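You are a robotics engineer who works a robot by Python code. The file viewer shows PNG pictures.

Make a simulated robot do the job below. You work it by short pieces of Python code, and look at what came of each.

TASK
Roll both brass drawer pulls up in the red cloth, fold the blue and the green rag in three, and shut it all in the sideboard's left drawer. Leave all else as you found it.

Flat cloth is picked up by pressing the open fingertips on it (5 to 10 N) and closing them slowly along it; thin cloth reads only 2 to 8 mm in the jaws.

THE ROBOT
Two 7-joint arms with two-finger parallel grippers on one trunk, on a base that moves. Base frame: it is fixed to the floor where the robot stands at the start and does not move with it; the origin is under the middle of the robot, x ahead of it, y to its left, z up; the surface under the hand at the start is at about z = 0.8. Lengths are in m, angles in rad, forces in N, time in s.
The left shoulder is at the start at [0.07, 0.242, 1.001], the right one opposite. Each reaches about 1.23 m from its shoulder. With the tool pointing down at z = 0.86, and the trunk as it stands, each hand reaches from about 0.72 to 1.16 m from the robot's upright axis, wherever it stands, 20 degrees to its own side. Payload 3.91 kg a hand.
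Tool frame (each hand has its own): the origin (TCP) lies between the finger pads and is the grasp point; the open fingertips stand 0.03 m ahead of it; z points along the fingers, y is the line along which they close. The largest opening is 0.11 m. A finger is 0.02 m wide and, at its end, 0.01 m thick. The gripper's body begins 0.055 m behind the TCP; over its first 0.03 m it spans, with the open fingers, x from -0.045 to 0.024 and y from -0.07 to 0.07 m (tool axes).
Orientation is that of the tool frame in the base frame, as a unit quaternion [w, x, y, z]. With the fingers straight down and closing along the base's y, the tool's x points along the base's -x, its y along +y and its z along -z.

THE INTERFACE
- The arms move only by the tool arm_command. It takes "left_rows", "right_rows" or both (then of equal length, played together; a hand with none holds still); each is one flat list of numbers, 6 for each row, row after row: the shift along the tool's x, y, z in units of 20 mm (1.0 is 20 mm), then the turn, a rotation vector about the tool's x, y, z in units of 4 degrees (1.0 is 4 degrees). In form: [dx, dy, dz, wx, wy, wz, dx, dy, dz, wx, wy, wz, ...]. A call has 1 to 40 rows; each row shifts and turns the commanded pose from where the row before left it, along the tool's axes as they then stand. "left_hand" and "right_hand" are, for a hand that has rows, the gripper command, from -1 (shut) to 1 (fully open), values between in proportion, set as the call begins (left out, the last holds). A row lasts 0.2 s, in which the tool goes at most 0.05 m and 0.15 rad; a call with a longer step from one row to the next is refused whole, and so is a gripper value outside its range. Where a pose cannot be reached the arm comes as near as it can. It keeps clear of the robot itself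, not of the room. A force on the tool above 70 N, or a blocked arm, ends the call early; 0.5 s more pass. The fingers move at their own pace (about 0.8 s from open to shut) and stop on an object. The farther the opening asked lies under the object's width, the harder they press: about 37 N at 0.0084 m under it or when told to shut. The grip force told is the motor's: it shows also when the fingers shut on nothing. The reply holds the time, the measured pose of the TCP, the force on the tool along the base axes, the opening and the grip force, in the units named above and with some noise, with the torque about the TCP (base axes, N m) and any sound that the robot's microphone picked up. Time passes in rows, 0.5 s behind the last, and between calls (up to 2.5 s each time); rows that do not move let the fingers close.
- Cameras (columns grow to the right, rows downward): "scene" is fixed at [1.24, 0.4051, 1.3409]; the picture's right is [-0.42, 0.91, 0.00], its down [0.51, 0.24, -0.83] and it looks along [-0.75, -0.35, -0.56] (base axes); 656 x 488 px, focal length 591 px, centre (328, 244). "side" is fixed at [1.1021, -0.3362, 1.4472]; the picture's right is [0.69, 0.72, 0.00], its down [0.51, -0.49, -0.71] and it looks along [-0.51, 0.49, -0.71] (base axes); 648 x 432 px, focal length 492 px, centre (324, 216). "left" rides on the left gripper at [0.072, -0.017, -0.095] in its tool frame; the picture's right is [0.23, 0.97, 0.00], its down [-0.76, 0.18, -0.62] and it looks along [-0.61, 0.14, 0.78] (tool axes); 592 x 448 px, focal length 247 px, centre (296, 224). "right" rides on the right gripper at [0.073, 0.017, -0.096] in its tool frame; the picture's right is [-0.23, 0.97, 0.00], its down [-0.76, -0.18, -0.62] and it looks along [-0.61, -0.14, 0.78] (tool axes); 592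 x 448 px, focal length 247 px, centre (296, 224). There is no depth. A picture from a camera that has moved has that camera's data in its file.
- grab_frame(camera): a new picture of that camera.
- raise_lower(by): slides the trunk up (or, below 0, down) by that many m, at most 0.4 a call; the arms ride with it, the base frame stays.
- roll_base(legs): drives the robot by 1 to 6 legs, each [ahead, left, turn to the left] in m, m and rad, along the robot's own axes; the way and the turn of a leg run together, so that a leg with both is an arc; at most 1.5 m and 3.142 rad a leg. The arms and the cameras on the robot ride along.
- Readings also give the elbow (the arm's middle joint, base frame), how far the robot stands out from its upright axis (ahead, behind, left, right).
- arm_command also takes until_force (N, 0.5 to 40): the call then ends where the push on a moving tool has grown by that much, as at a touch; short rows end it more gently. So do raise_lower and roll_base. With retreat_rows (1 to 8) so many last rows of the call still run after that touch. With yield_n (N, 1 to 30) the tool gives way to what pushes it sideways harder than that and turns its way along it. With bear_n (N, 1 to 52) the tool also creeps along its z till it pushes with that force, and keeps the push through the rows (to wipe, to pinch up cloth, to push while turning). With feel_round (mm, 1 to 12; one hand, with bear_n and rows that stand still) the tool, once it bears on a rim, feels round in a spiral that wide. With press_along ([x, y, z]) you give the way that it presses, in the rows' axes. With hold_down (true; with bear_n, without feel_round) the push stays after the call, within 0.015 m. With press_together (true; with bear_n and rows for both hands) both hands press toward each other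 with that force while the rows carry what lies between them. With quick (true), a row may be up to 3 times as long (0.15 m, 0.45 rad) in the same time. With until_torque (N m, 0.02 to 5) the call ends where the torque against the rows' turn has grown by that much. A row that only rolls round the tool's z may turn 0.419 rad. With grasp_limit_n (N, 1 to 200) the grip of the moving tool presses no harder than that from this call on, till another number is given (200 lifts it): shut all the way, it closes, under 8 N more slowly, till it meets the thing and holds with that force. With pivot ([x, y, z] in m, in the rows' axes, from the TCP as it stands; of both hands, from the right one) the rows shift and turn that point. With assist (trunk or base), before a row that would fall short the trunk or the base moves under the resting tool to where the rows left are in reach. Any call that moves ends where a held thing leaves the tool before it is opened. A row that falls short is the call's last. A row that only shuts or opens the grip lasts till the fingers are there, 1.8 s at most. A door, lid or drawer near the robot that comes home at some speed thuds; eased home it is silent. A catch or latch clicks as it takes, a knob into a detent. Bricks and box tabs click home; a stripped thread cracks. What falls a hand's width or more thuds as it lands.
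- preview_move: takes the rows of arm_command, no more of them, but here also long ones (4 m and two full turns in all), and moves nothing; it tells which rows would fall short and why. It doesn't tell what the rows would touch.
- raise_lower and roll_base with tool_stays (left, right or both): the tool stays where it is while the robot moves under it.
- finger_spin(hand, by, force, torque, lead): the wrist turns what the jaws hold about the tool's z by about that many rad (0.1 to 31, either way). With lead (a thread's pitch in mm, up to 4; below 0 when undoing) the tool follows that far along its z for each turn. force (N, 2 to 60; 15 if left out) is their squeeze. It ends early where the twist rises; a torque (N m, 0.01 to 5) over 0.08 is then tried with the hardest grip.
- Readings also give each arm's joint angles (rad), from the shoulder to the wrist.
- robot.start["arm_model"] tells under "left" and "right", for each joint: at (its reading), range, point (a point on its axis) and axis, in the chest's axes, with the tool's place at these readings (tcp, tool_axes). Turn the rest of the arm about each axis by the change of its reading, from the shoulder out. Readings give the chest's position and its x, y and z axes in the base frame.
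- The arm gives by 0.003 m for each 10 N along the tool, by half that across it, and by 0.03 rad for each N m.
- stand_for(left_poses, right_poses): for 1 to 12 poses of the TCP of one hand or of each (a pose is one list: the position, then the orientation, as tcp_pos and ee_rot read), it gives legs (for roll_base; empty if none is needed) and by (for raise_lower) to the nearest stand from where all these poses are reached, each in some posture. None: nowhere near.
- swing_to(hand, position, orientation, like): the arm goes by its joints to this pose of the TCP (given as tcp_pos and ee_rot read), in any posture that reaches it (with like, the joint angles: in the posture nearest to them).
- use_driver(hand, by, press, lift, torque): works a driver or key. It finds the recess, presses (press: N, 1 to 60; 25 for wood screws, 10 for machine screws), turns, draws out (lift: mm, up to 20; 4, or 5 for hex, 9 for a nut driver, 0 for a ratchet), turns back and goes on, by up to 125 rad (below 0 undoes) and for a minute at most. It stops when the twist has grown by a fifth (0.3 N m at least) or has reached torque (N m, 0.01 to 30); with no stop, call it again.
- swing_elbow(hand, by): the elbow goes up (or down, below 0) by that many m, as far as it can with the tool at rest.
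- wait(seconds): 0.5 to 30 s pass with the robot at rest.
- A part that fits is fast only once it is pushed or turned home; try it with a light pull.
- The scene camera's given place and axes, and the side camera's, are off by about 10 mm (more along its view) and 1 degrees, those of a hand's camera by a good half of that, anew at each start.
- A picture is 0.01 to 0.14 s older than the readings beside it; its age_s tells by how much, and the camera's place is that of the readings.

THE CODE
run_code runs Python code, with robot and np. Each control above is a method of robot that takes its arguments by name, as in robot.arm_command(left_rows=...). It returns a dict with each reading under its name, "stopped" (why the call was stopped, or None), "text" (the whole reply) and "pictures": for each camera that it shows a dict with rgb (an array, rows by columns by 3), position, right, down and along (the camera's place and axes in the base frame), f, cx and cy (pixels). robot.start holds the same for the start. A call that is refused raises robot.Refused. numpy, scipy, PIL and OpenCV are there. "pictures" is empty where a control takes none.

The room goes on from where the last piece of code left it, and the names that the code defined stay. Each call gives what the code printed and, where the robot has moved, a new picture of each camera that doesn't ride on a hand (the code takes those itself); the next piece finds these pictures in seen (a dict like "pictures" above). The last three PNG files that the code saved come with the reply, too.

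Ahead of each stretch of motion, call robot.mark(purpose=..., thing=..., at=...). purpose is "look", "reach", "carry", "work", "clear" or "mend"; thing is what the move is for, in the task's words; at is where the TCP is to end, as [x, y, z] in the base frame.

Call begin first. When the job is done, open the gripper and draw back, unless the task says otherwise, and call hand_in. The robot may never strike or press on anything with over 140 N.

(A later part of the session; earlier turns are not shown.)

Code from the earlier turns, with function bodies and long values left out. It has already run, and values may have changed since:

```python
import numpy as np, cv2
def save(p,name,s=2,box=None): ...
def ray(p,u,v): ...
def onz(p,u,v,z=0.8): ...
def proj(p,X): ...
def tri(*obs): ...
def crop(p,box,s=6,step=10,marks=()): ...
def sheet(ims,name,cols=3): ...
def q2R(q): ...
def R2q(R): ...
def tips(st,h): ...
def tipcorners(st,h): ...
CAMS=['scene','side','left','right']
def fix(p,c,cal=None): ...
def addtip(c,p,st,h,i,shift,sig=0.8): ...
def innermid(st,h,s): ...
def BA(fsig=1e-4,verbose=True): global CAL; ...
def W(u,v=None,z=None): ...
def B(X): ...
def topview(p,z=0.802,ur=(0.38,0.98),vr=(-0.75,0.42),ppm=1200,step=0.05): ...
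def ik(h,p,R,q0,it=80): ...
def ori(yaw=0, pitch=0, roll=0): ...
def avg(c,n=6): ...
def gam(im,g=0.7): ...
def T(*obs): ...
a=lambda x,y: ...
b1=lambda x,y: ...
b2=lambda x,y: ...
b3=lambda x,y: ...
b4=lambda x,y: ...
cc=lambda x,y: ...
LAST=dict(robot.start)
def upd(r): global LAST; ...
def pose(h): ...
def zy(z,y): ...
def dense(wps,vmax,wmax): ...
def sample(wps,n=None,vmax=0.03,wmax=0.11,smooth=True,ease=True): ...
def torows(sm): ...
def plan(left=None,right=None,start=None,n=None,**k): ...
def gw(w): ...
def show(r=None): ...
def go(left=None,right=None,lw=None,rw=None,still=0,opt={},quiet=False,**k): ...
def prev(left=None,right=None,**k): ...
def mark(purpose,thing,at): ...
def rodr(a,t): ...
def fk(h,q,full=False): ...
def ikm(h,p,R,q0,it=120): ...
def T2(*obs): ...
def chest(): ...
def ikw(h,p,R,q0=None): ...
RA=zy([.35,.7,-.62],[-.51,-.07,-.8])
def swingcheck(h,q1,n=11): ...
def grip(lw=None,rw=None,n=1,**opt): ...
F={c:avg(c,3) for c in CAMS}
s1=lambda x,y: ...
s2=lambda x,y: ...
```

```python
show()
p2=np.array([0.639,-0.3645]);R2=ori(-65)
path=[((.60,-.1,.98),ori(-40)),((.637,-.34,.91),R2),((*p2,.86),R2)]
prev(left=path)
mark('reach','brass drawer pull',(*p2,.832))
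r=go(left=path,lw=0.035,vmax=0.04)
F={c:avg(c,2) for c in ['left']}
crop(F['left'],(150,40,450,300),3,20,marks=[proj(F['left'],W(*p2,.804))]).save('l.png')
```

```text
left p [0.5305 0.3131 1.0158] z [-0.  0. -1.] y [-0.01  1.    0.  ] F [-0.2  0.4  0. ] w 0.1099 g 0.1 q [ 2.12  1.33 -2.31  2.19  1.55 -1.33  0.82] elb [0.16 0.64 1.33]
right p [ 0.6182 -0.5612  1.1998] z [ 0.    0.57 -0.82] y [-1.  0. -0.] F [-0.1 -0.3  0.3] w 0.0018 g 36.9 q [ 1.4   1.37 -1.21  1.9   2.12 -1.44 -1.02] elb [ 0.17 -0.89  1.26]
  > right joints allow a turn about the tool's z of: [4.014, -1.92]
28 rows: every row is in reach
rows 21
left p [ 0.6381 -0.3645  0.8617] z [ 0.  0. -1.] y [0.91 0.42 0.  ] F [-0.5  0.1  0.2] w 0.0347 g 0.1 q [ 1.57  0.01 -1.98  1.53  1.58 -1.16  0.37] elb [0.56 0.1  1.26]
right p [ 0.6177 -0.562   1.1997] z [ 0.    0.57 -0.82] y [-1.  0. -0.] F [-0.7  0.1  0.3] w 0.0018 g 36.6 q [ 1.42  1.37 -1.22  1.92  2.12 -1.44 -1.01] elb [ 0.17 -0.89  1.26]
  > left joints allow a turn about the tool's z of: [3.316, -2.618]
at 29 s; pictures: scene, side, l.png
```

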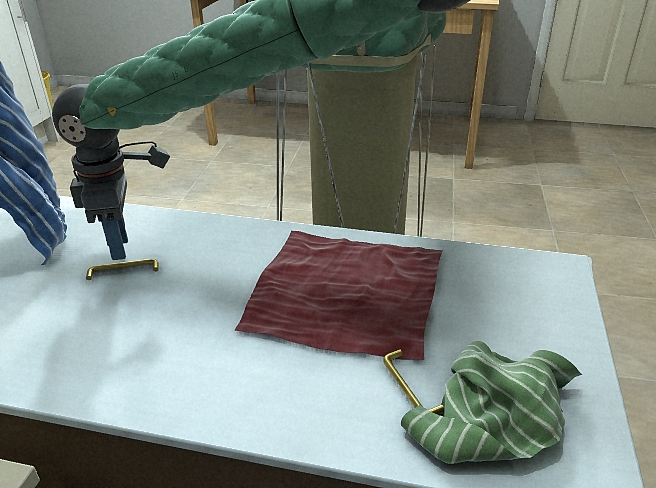

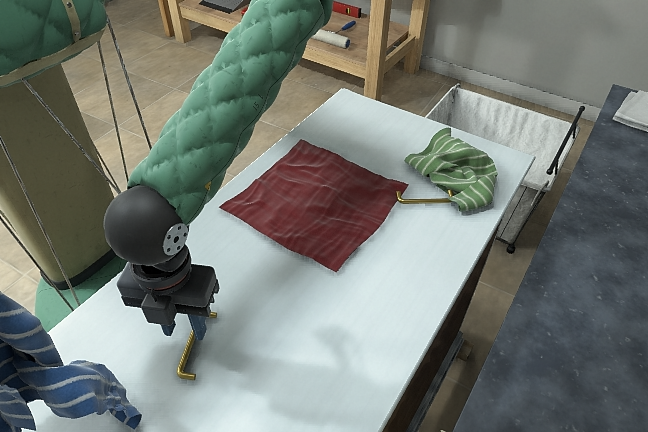

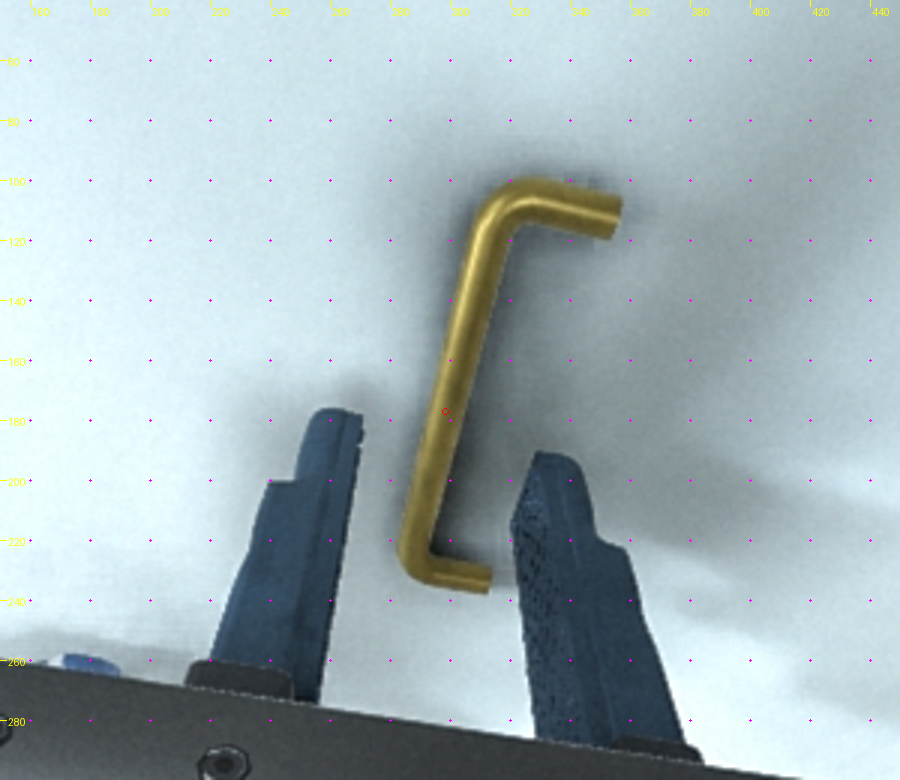

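```python
def down(h,dz,f=3,step=0.004,back=0.0):
    p,R=pose(h);n=int(np.ceil(dz/step));d=R.T@np.array([0,0,-dz/n])/0.02
    rows=(list(d)+[0,0,0])*n;o={}
    if back: rows+=list(R.T@np.array([0,0,back])/0.02)+[0,0,0];o['retreat_rows']=1
    r=upd(robot.arm_command(**{h+'_rows':[float(x) for x in rows]},until_force=f,**o));show(r);return r
r=down('left',0.036,3,0.004)
```

```text
STOPPED stopped in row 9 (left hand): the force on the tool changed by as much as was asked; the commanded pose now lies on the row's line, as far along as the tool got
left p [ 0.638  -0.3644  0.8299] z [ 0.  0. -1.] y [0.91 0.42 0.  ] F [ 0.2 -0.4  0. ] w 0.0347 g 0.1 q [ 1.55  0.   -2.    1.51  1.56 -1.13  0.37] elb [0.56 0.09 1.24]
right p [ 0.6176 -0.5621  1.1979] z [ 0.    0.57 -0.82] y [-1.  0. -0.] F [-0.5  0.   0.2] w 0.0018 g 36.6 q [ 1.42  1.37 -1.22  1.92  2.12 -1.44 -1.  ] elb [ 0.17 -0.89  1.26]
  > left joints allow a turn about the tool's z of: [3.316, -2.618]
  > stopped in row 9 (left hand): the force on the tool changed by as much as was asked; the commanded pose now lies on the row's line, as far along as the tool got
at 32 s; pictures: scene, side
```

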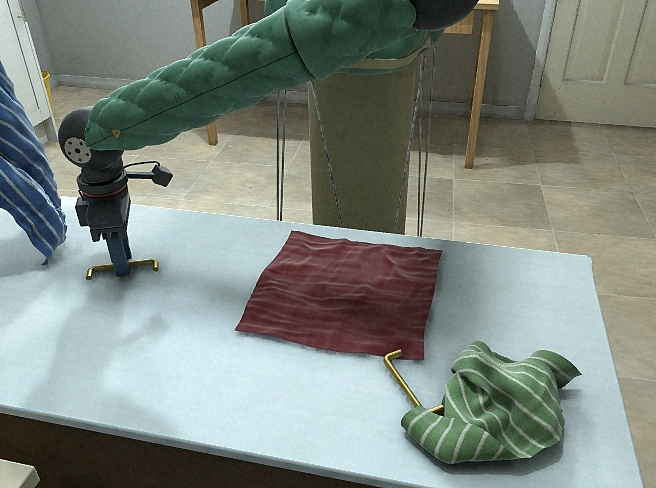

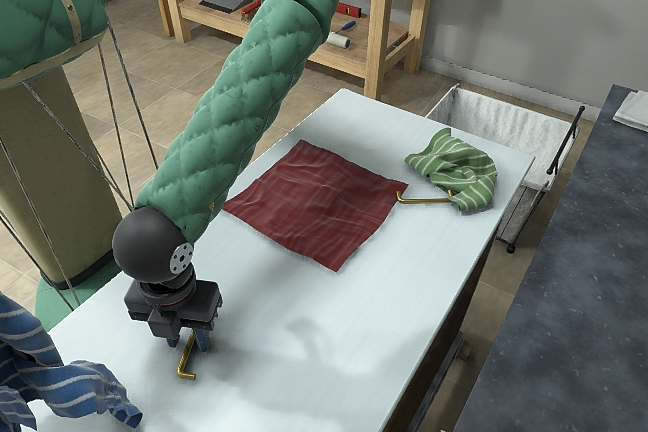

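```python
ZT=0.7998
r=grip(lw=0,grasp_limit_n=25)
RL=ori(-90)
if 0.004<LAST['left_gripper_width']<0.012:
    mark('carry','brass drawer pull',(.553,-.011,.835))
    r=go(left=[((.636,-.36,.865),R2),((.59,-.17,.895),ori(-78)),((.554,-.018,.865),RL),((.553,-.011,.842),RL)],vmax=0.03)
F={c:avg(c,2) for c in CAMS}
topview(F['left'],z=.806,ur=(.45,.78),vr=(-.17,.17),ppm=2500,step=.02).save('l.png')
```

```text
left p [ 0.6381 -0.3645  0.8298] z [-0. -0. -1.] y [ 0.91  0.42 -0.  ] F [-1.1  0.2  2.1] w 0.0077 g 25.4 q [ 1.54  0.   -2.    1.5   1.56 -1.13  0.37] elb [0.56 0.09 1.24]
right p [ 0.6172 -0.562   1.1981] z [ 0.    0.57 -0.82] y [-1.  0. -0.] F [-0.5  0.   0.2] w 0.0018 g 37.5 q [ 1.42  1.37 -1.22  1.92  2.12 -1.44 -1.  ] elb [ 0.17 -0.89  1.26]
  > left joints allow a turn about the tool's z of: [3.316, -2.618]
rows 16
left p [ 0.5521 -0.0108  0.8419] z [ 0.    0.01 -1.  ] y [ 1. -0.  0.] F [-0.1 -0.1 -0.4] w 0.0077 g 25.1 q [ 1.68  0.62 -2.19  2.1   1.34 -1.05 -0.07] elb [0.48 0.41 1.3 ]
right p [ 0.6176 -0.562   1.198 ] z [ 0.    0.57 -0.82] y [-1.  0. -0.] F [-0.4  0.1  0.2] w 0.0018 g 37.4 q [ 1.43  1.38 -1.22  1.91  2.12 -1.44 -1.01] elb [ 0.17 -0.89  1.26]
  > left joints allow a turn about the tool's z of: [2.967, -3.142]
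at 38 s; pictures: scene, side, l.png
```

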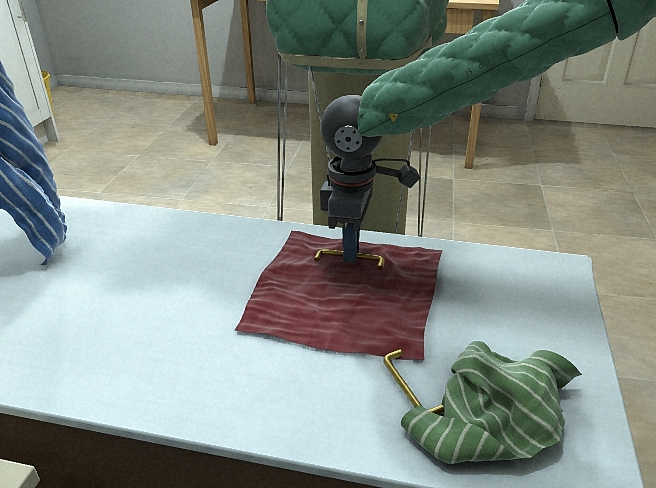

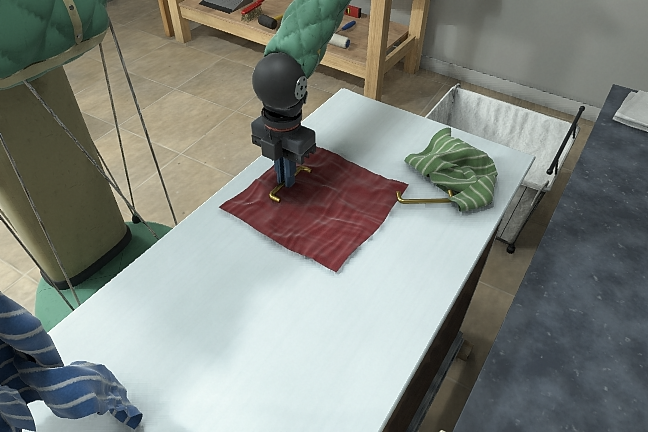

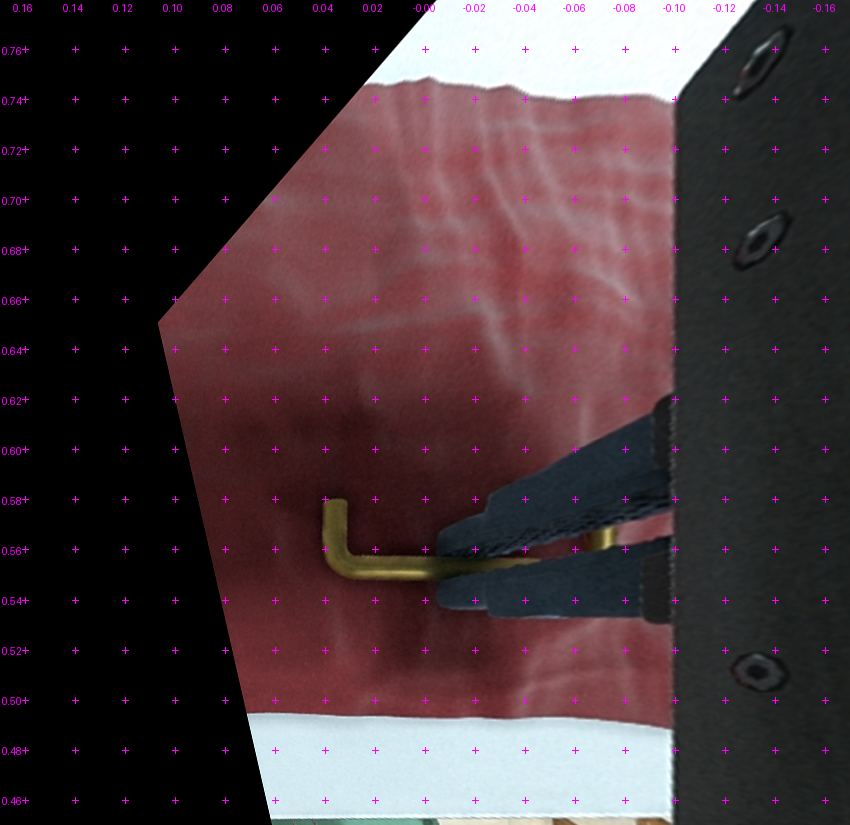

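```python
r=go(left=[((.5535,-.011,.8338),RL)],vmax=0.005,quiet=True);show(r)
r=grip(lw=0.018)
p1=np.array([0.7965,0.1005]);R1=ori(-146)
mark('reach','brass drawer pull',(*p1,.831))
r=go(left=[((.554,-.011,.865),RL),((.68,.05,.895),ori(-120)),((.79,.098,.88),R1),((*p1,.858),R1)],vmax=0.03,quiet=True)
r=go(left=[((*p1,.848),R1)],lw=0.032,vmax=0.005)
F={c:avg(c,2) for c in CAMS}
crop(F['left'],(150,40,450,300),3,20,marks=[proj(F['left'],W(*p1,.805))]).save('l.png')
topview(F['side'],z=.806,ur=(.45,.9),vr=(-.17,.2),ppm=2000,step=.02).save('a.png')
```

```text
left p [ 0.5541 -0.0108  0.834 ] z [ 0. -0. -1.] y [1. 0. 0.] F [-0.2  0.3 -0.4] w 0.0077 g 25.1 q [ 1.67  0.62 -2.19  2.09  1.33 -1.04 -0.07] elb [0.48 0.41 1.29]
right p [ 0.6175 -0.5619  1.198 ] z [ 0.    0.57 -0.82] y [-1.  0. -0.] F [-0.3 -0.   0.4] w 0.0018 g 36.7 q [ 1.43  1.38 -1.22  1.91  2.12 -1.44 -1.01] elb [ 0.17 -0.89  1.26]
  > left joints allow a turn about the tool's z of: [2.967, -3.142]
left p [ 0.5537 -0.0108  0.834 ] z [ 0.   -0.01 -1.  ] y [1. 0. 0.] F [-0.2  0.1  0.1] w 0.0178 g 0.1 q [ 1.67  0.63 -2.19  2.09  1.33 -1.03 -0.07] elb [0.47 0.42 1.29]
right p [ 0.6172 -0.5618  1.1982] z [ 0.    0.57 -0.82] y [-1.  0. -0.] F [-0.3 -0.   0.6] w 0.0018 g 37.4 q [ 1.43  1.38 -1.22  1.91  2.12 -1.44 -1.01] elb [ 0.17 -0.89  1.26]
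  > left joints allow a turn about the tool's z of: [2.967, -3.142]
rows 3
left p [0.7972 0.1003 0.8481] z [ 0.  0. -1.] y [ 0.56 -0.83 -0.  ] F [0.1 0.2 0. ] w 0.0318 g 0.1 q [ 1.65  0.62 -2.12  1.54  1.65 -1.07 -1.67] elb [0.48 0.41 1.28]
right p [ 0.6173 -0.562   1.1981] z [ 0.    0.57 -0.82] y [-1.  0. -0.] F [-0.4 -0.1  0.5] w 0.0018 g 36.8 q [ 1.43  1.38 -1.22  1.91  2.13 -1.44 -1.01] elb [ 0.17 -0.89  1.26]
  > left joints allow a turn about the tool's z of: [1.222, -4.712]
at 43 s; pictures: scene, side, l.png, a.png
```

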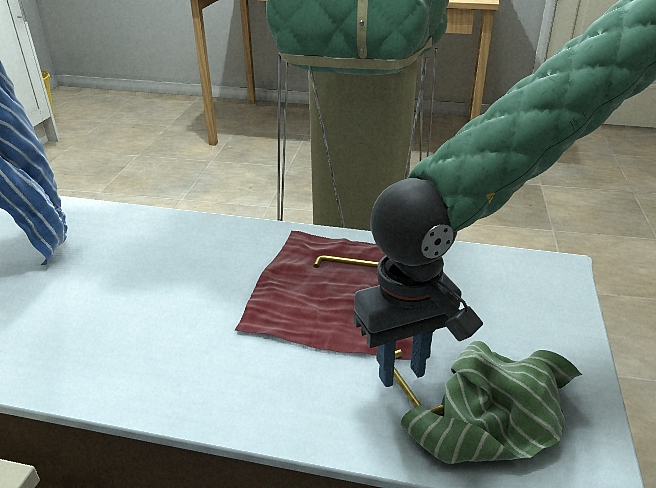

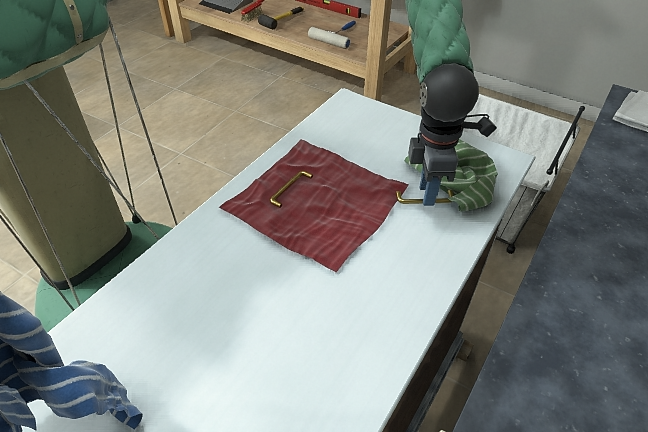

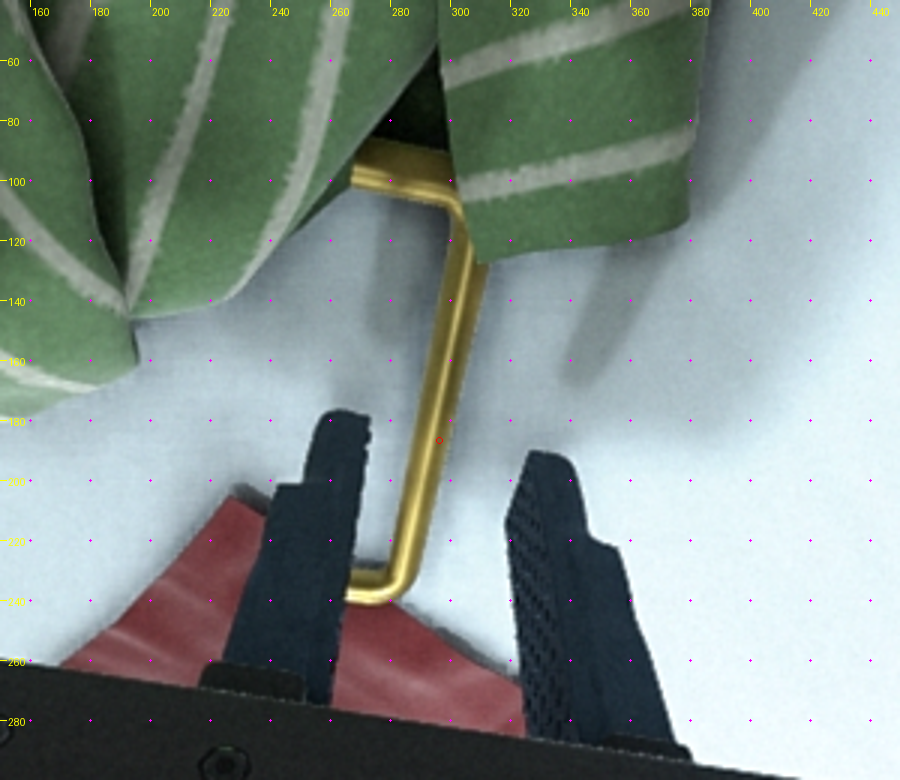

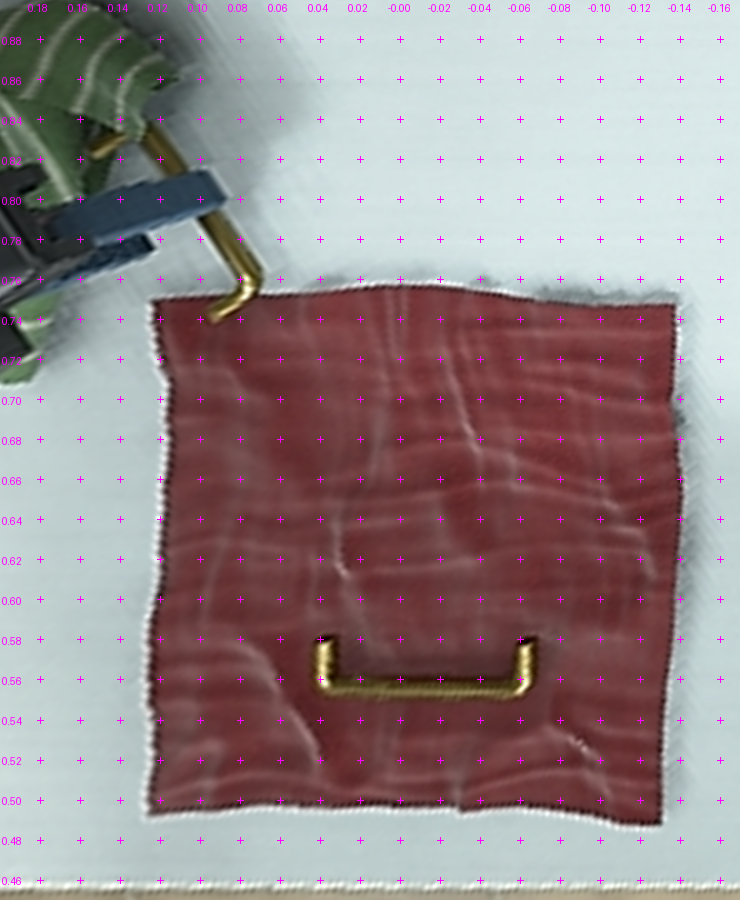

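```python
r=go(left=[((*p1,.8308),R1)],vmax=0.008,quiet=True)
r=grip(lw=0)
if 0.004<LAST['left_gripper_width']<0.012:
    mark('carry','brass drawer pull',(.587,.002,.834))
    r=go(left=[((.792,.092,.838),R1),((.775,.07,.847),R1),((.69,.025,.88),ori(-118)),((.595,.003,.865),RL),((.587,.002,.847),RL)],vmax=0.022)
F={c:avg(c,2) for c in CAMS}
crop(F['left'],(150,40,450,300),3,20).save('l.png')
sheet([topview(F[c],z=.807,ur=(.47,.65),vr=(-.11,.11),ppm=3000,step=.02) for c in ('side','scene')],'a.png',2)
```

```text
left p [0.796  0.1011 0.8308] z [-0. -0. -1.] y [ 0.56 -0.83 -0.  ] F [0.1 0.4 0.9] w 0.0077 g 24.3 q [ 1.64  0.62 -2.14  1.53  1.65 -1.04 -1.68] elb [0.48 0.41 1.27]
right p [ 0.6173 -0.5619  1.1981] z [ 0.    0.57 -0.82] y [-1.  0. -0.] F [-0.6 -0.3  0.4] w 0.0018 g 37.4 q [ 1.43  1.38 -1.22  1.91  2.13 -1.44 -1.01] elb [ 0.17 -0.89  1.26]
  > left joints allow a turn about the tool's z of: [1.222, -4.712]
rows 14
left p [0.5867 0.0013 0.8468] z [ 0.  0. -1.] y [ 1.   -0.01  0.  ] F [-0.2  0.1 -0.3] w 0.0077 g 23.9 q [ 1.69  0.63 -2.2   2.03  1.39 -1.02 -0.16] elb [0.47 0.42 1.31]
right p [ 0.6175 -0.562   1.1978] z [ 0.    0.57 -0.82] y [-1.  0. -0.] F [-0.4 -0.1  0.5] w 0.0018 g 37.0 q [ 1.41  1.38 -1.22  1.91  2.12 -1.43 -1.02] elb [ 0.17 -0.89  1.26]
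  > left joints allow a turn about the tool's z of: [2.793, -3.142]
at 49 s; pictures: scene, side, l.png, a.png
```

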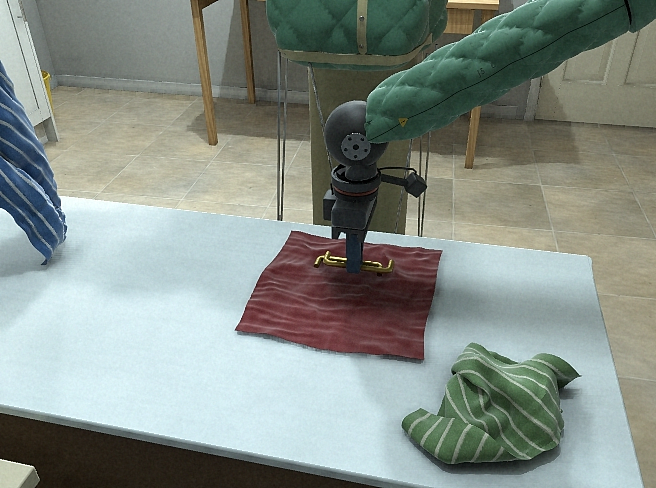

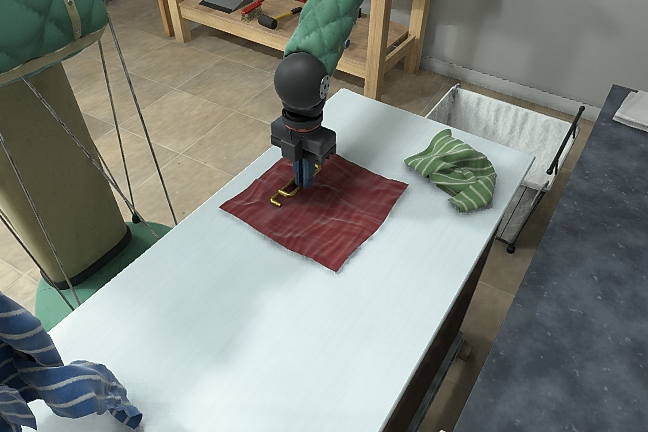

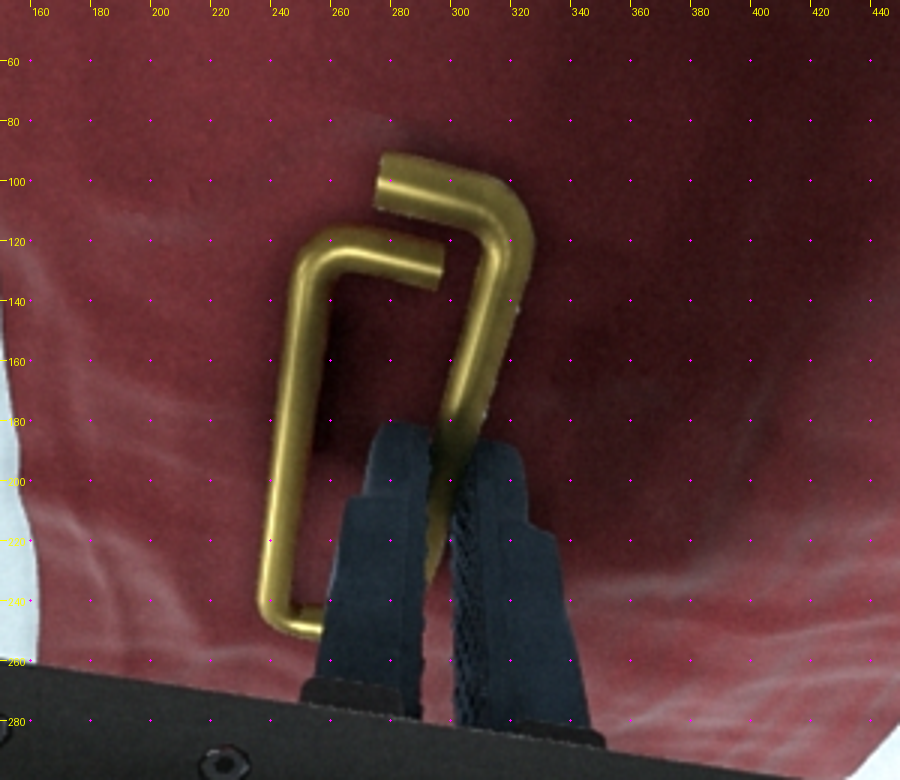

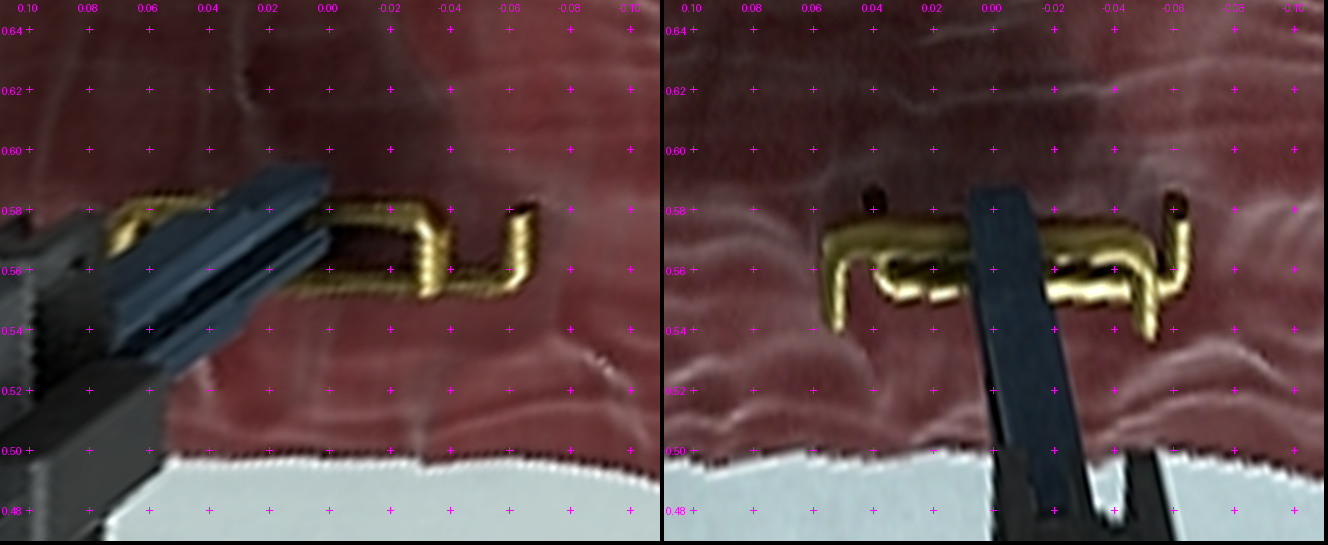

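```python
r=go(left=[((.5878,.0015,.8345),RL)],vmax=0.006,quiet=True)
r=grip(lw=0.016)
RR=ori(-90,0,30)
rp=[((.62,-.555,1.215),ori(75,0,35)),((.63,-.52,1.26),ori(20,0,33)),((.645,-.47,1.27),ori(-40,0,30)),((.66,-.43,1.27),RR)]
lp=[((.588,.0015,.875),RL),((.61,-.03,.95),RL),((.65,-.1,1.04),ori(-90,0,-25))]
prev(right=rp,left=lp)
```

```text
left p [0.588  0.0015 0.8348] z [ 0.   -0.01 -1.  ] y [1. 0. 0.] F [-0.4  0.2 -0.1] w 0.0157 g 0.1 q [ 1.67  0.62 -2.2   2.01  1.37 -1.01 -0.15] elb [0.47 0.42 1.3 ]
right p [ 0.6173 -0.562   1.1981] z [ 0.    0.57 -0.82] y [-1.  0. -0.] F [-0.3 -0.1  0.4] w 0.0018 g 37.3 q [ 1.41  1.38 -1.22  1.91  2.12 -1.43 -1.02] elb [ 0.17 -0.89  1.26]
  > left joints allow a turn about the tool's z of: [2.793, -3.142]
33 rows: every row is in reach
at 51 s; pictures: scene, side
```

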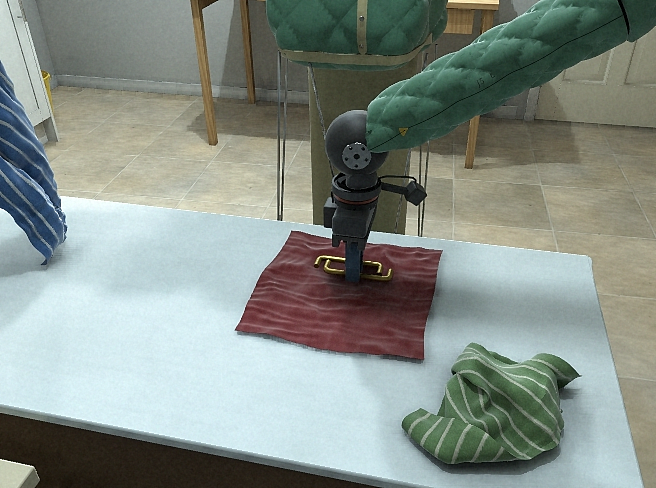

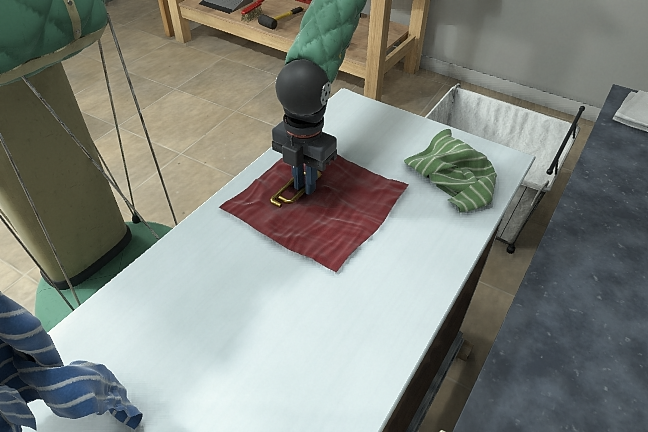

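```python
lp=[((.588,.0015,.875),RL),((.61,-.02,.95),ori(-90,0,-20)),((.65,-.14,1.02),ori(-90,0,-70))]
mark('reach','blue rag',(.66,-.35,1.0))
r=go(right=rp,left=lp,vmax=0.03,wmax=0.12)
F={c:avg(c,2) for c in CAMS}
save(F['left'],'l.png',1.6);save(F['right'],'r.png',1.6)
```

```text
rows 30
left p [ 0.6509 -0.1398  1.0192] z [-0.   -0.94 -0.34] y [ 1. -0. -0.] F [-0.4 -0.2  0.3] w 0.0157 g 0.0 q [ 1.25  0.78 -1.52  1.94  2.25 -0.49 -1.05] elb [0.41 0.48 1.14]
right p [ 0.6598 -0.4286  1.2697] z [-0.    0.5  -0.87] y [1. 0. 0.] F [-0.8 -0.   0.2] w 0.0018 g 36.6 q [ 1.74  1.14 -1.45  1.9   2.09 -1.42  2.38] elb [ 0.28 -0.84  1.32]
  > left joints allow a turn about the tool's z of: [2.094, -4.538]
  > right joints allow a turn about the tool's z of: [0.698, -5.411]
at 59 s; pictures: scene, side, l.png, r.png
```

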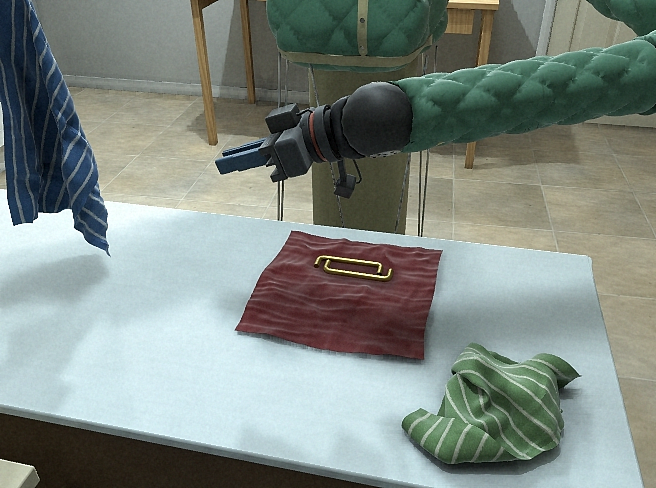

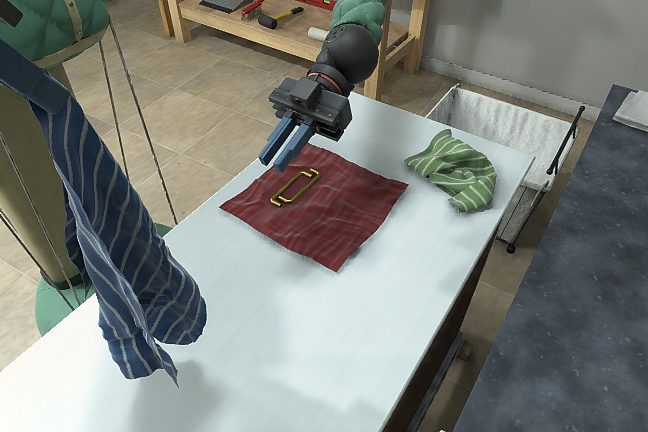

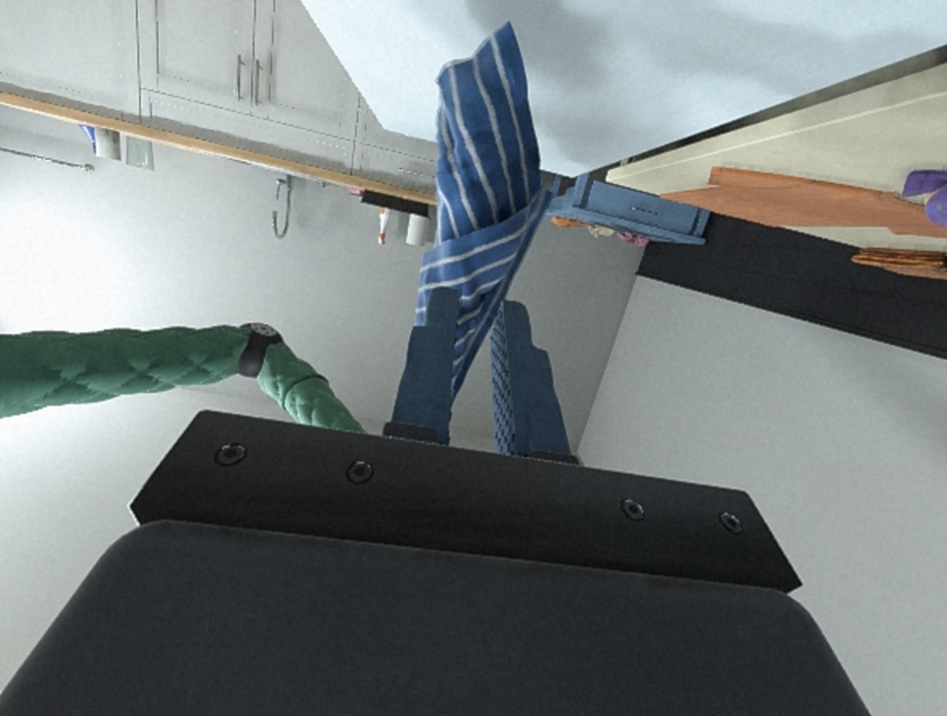

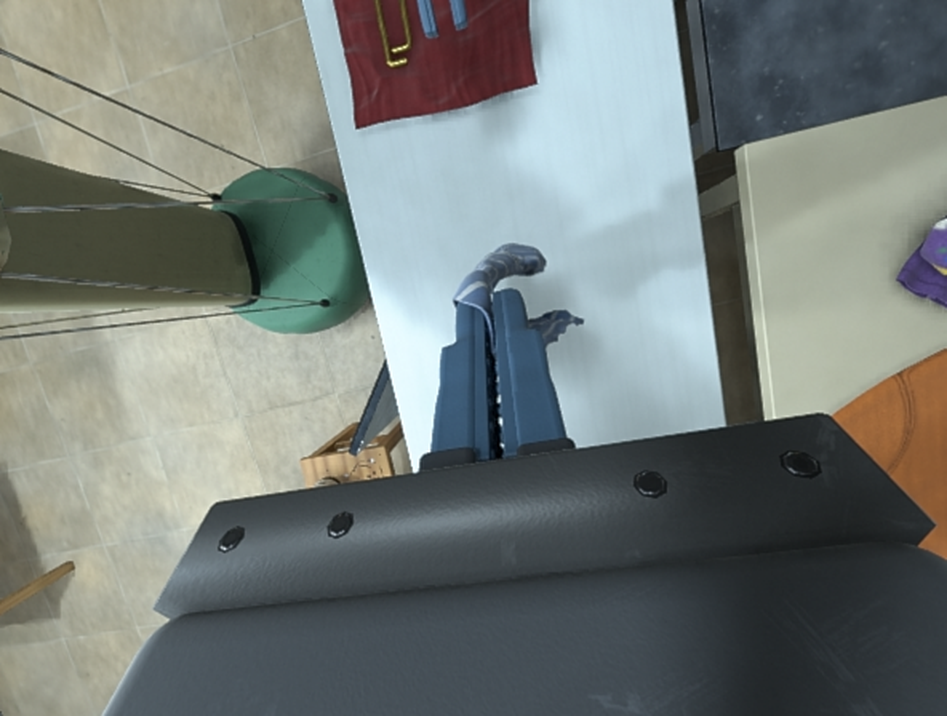

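```python
F={c:avg(c,1) for c in CAMS}
G={c:avg(c,1) for c in CAMS}
print({c:np.abs(cv2.blur(F[c]['rgb'].astype(float)-G[c]['rgb'],(5,5))).max() for c in CAMS})
sheet([gam(crop(G['scene'],(0,0,130,270),3.6,20),.6),gam(crop(G['side'],(20,70,220,400),3,20),.6),gam(crop(G['left'],(240,0,370,270),3.6,20),.6)],'a.png',3)
```

```text
{'scene': np.float64(5.72), 'side': np.float64(1.8), 'left': np.float64(21.88), 'right': np.float64(11.4)}
at 60 s; pictures: a.png
```

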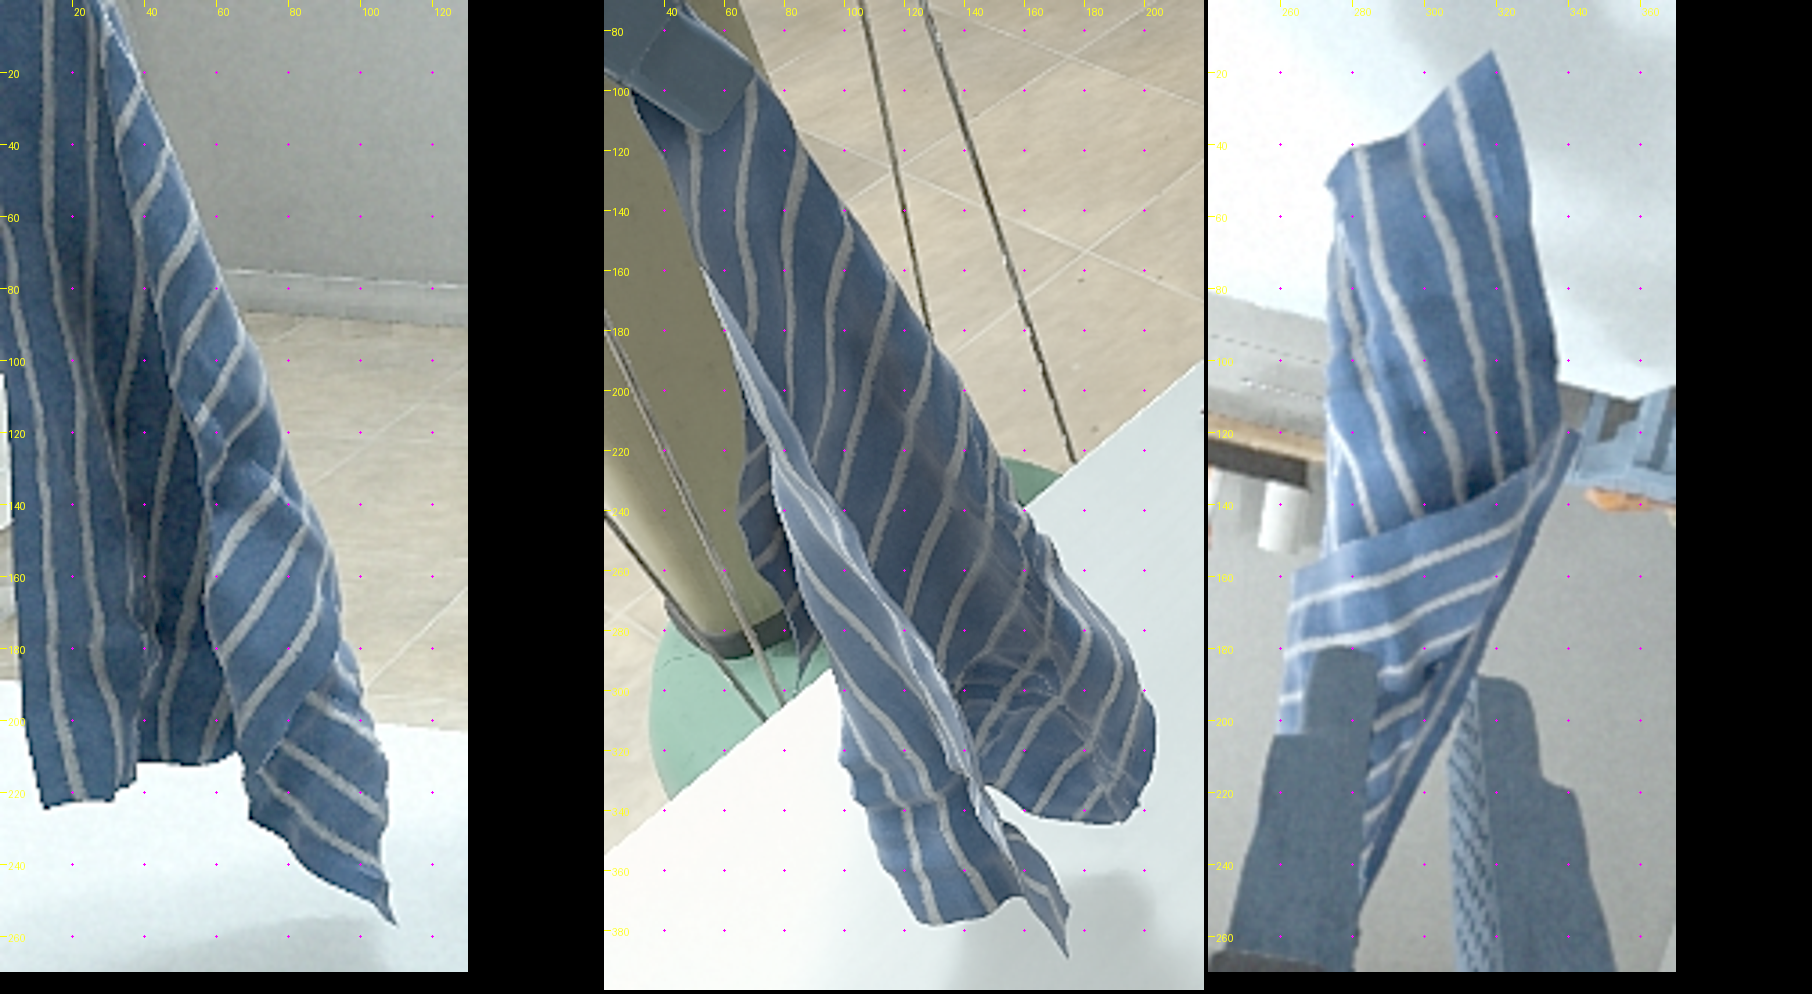

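```python
F=G
print('D',T(('scene',110,257),('side',175,390),('left',319,14)))
print('C',T(('scene',12,224.5),('side',127,378)))
print('foldbottom',T(('scene',68,215),('side',196,343),('left',342,119)))
for sv in [(86.5,297),(70,262),(66,240),(84,275)]:
    for lv in [(263.5,158),(260,200),(262,170)]:
        X,e=T(('side',*sv),('left',*lv));print(sv,lv,X,e,proj(F['scene'],W(X)).round(),proj(F['right'],W(X)).round())
sheet([gam(crop(G['side'],(50,205,125,310),9,10),.5),gam(crop(G['left'],(250,110,350,230),8,10),.7)],'a.png',2)
gam(crop(G['right'],(260,135,380,240),8,10),.6).save('b.png')
```

```text
D (array([ 0.6517, -0.4082,  0.8049]), [0.0271, 0.0257, 0.0066])
C (array([ 0.6907, -0.4788,  0.9124]), [0.0167, 0.0167])
foldbottom (array([ 0.7107, -0.3917,  0.9289]), [0.0102, 0.0087, 0.0049])
(86.5, 297) (263.5, 158) [ 0.6173 -0.4491  1.0073] [0.0048, 0.0048] [ 50. 137.] [296. 218.]
(86.5, 297) (260, 200) [ 0.6394 -0.4569  1.0661] [0.0267, 0.0267] [ 24. 103.] [308. 226.]
(86.5, 297) (262, 170) [ 0.6228 -0.4516  1.0234] [0.0111, 0.0111] [ 43. 128.] [298. 220.]
(70, 262) (263.5, 158) [ 0.6033 -0.4388  1.0207] [0.0154, 0.0154] [ 60. 125.] [284. 214.]
(70, 262) (260, 200) [ 0.6257 -0.4487  1.0768] [0.0082, 0.0082] [33. 92.] [296. 223.]
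(70, 262) (262, 170) [ 0.6089 -0.4419  1.0361] [0.0086, 0.0086] [ 53. 116.] [287. 216.]
(66, 240) (263.5, 158) [ 0.5969 -0.4281  1.0284] [0.0262, 0.0262] [ 67. 119.] [278. 208.]
(66, 240) (260, 200) [ 0.6191 -0.4396  1.0826] [0.0021, 0.0021] [41. 87.] [289. 218.]
(66, 240) (262, 170) [ 0.6024 -0.4317  1.0432] [0.0194, 0.0194] [ 60. 110.] [280. 211.]
(84, 275) (263.5, 158) [ 0.6102 -0.4364  1.0134] [0.0056, 0.0056] [ 60. 131.] [289. 211.]
(84, 275) (260, 200) [ 0.6321 -0.4458  1.0699] [0.0168, 0.0168] [33. 99.] [301. 219.]
(84, 275) (262, 170) [ 0.6157 -0.4394  1.0289] [0.0009, 0.0009] [ 53. 123.] [292. 213.]
at 60 s; pictures: a.png, b.png
```

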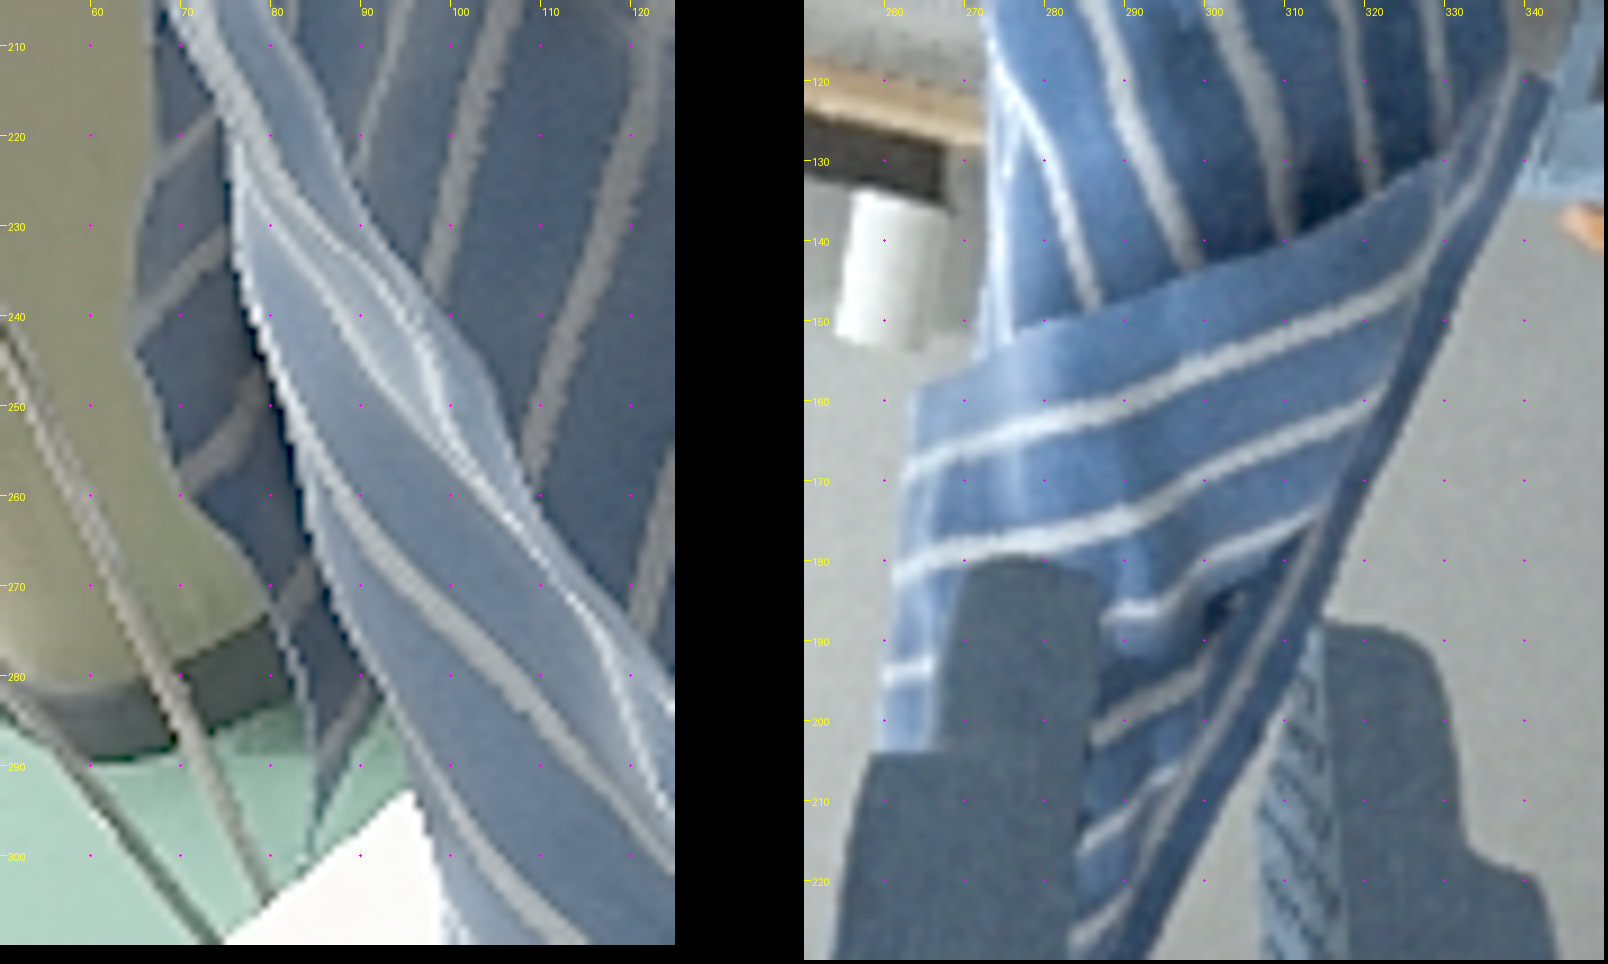

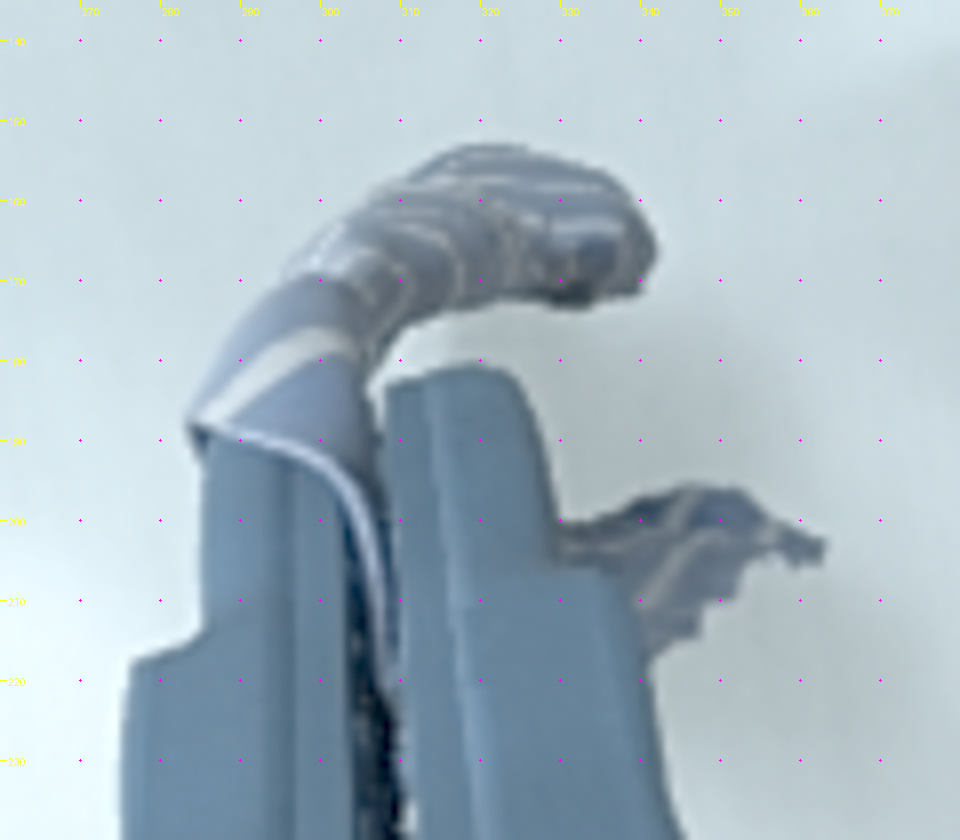

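```python
print('D',T(('scene',110,257),('left',319,14)),'C',T(('scene',12,224.5),('side',175,390)))
print('B',T(('side',84.5,299),('left',263.5,158.5)))
for s_,l_ in [((85,291),(262,169)),((80.5,273.5),(261,182.5)),((70.5,259),(259.8,194.5))]: print(T(('side',*s_),('left',*l_)))
def hor(head,down=0):
    h=np.radians(head);d=np.radians(down)
    return zy([np.cos(h)*np.cos(d),np.sin(h)*np.cos(d),-np.sin(d)],[-np.sin(h),np.cos(h),0])
for hd in (0,15,30):
    RBg=hor(hd,10);Bp=np.array([.615,-.45,1.02])
    print(hd,ikw('left',Bp,RBg),ikw('left',Bp-.1*RBg[:,2],RBg))
    prev(left=[((.55,-.3,1.03),hor(-35,15)),(Bp-.09*RBg[:,2],RBg),(Bp,RBg)])
```

```text
D (array([ 0.6523, -0.3748,  0.8261]), [0.0006, 0.0006]) C (array([ 0.7345, -0.4539,  0.926 ]), [0.0005, 0.0005])
B (array([ 0.6177, -0.452 ,  1.008 ]), [0.0053, 0.0053])
(array([ 0.62  , -0.4486,  1.0237]), [0.0077, 0.0077])
(array([ 0.621, -0.444,  1.047]), [0.0059, 0.0059])
(array([ 0.6211, -0.4453,  1.0694]), [0.0042, 0.0042])
0 (array([ 0.5701, -0.1827, -1.1474,  1.7363,  2.3361,  1.4865, -2.1104]), np.float64(5.709261721981007e-16), np.float64(0.21876515021469023), np.int64(2)) (array([ 0.4386, -0.2186, -1.2028,  1.8792,  2.2044,  1.5655, -2.2087]), np.float64(2.0942504897071471e-16), np.float64(0.18283064147935327), np.int64(2))
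20 rows: every row is in reach
15 (array([ 0.5479, -0.2819, -1.1203,  1.6212,  2.1515,  1.6595, -2.0622]), np.float64(2.841754538345747e-16), np.float64(0.11948411297275424), np.int64(2)) (array([ 0.4156, -0.3546, -1.1808,  1.703 ,  1.9964,  1.7111, -2.1445]), np.float64(7.773959100357839e-17), np.float64(0.04681840314454172), np.int64(2))
23 rows: every row is in reach
30 (array([ 0.5216, -0.3888, -1.0584,  1.4845,  1.9628,  1.8033, -2.0203]), np.float64(2.557870596790636e-16), np.float64(0.012603627270850515), np.int64(2)) (array([ 0.4259, -0.4837, -1.1309,  1.4953,  1.8348,  1.8605, -2.0606]), np.float64(1.616813279728374e-16), np.float64(-0.0822369401783874), np.int64(2))
25 rows: left hand would fall short: row 18, 20, 21 (row 18: the arm would meet the robot's body; short by 0.016 m and 0.087 rad; the last pose is in reach with the trunk moved by 0.15 m; with assist the robot looks for a place from which the rows are in reach)
at 60 s; pictures: scene, side
```

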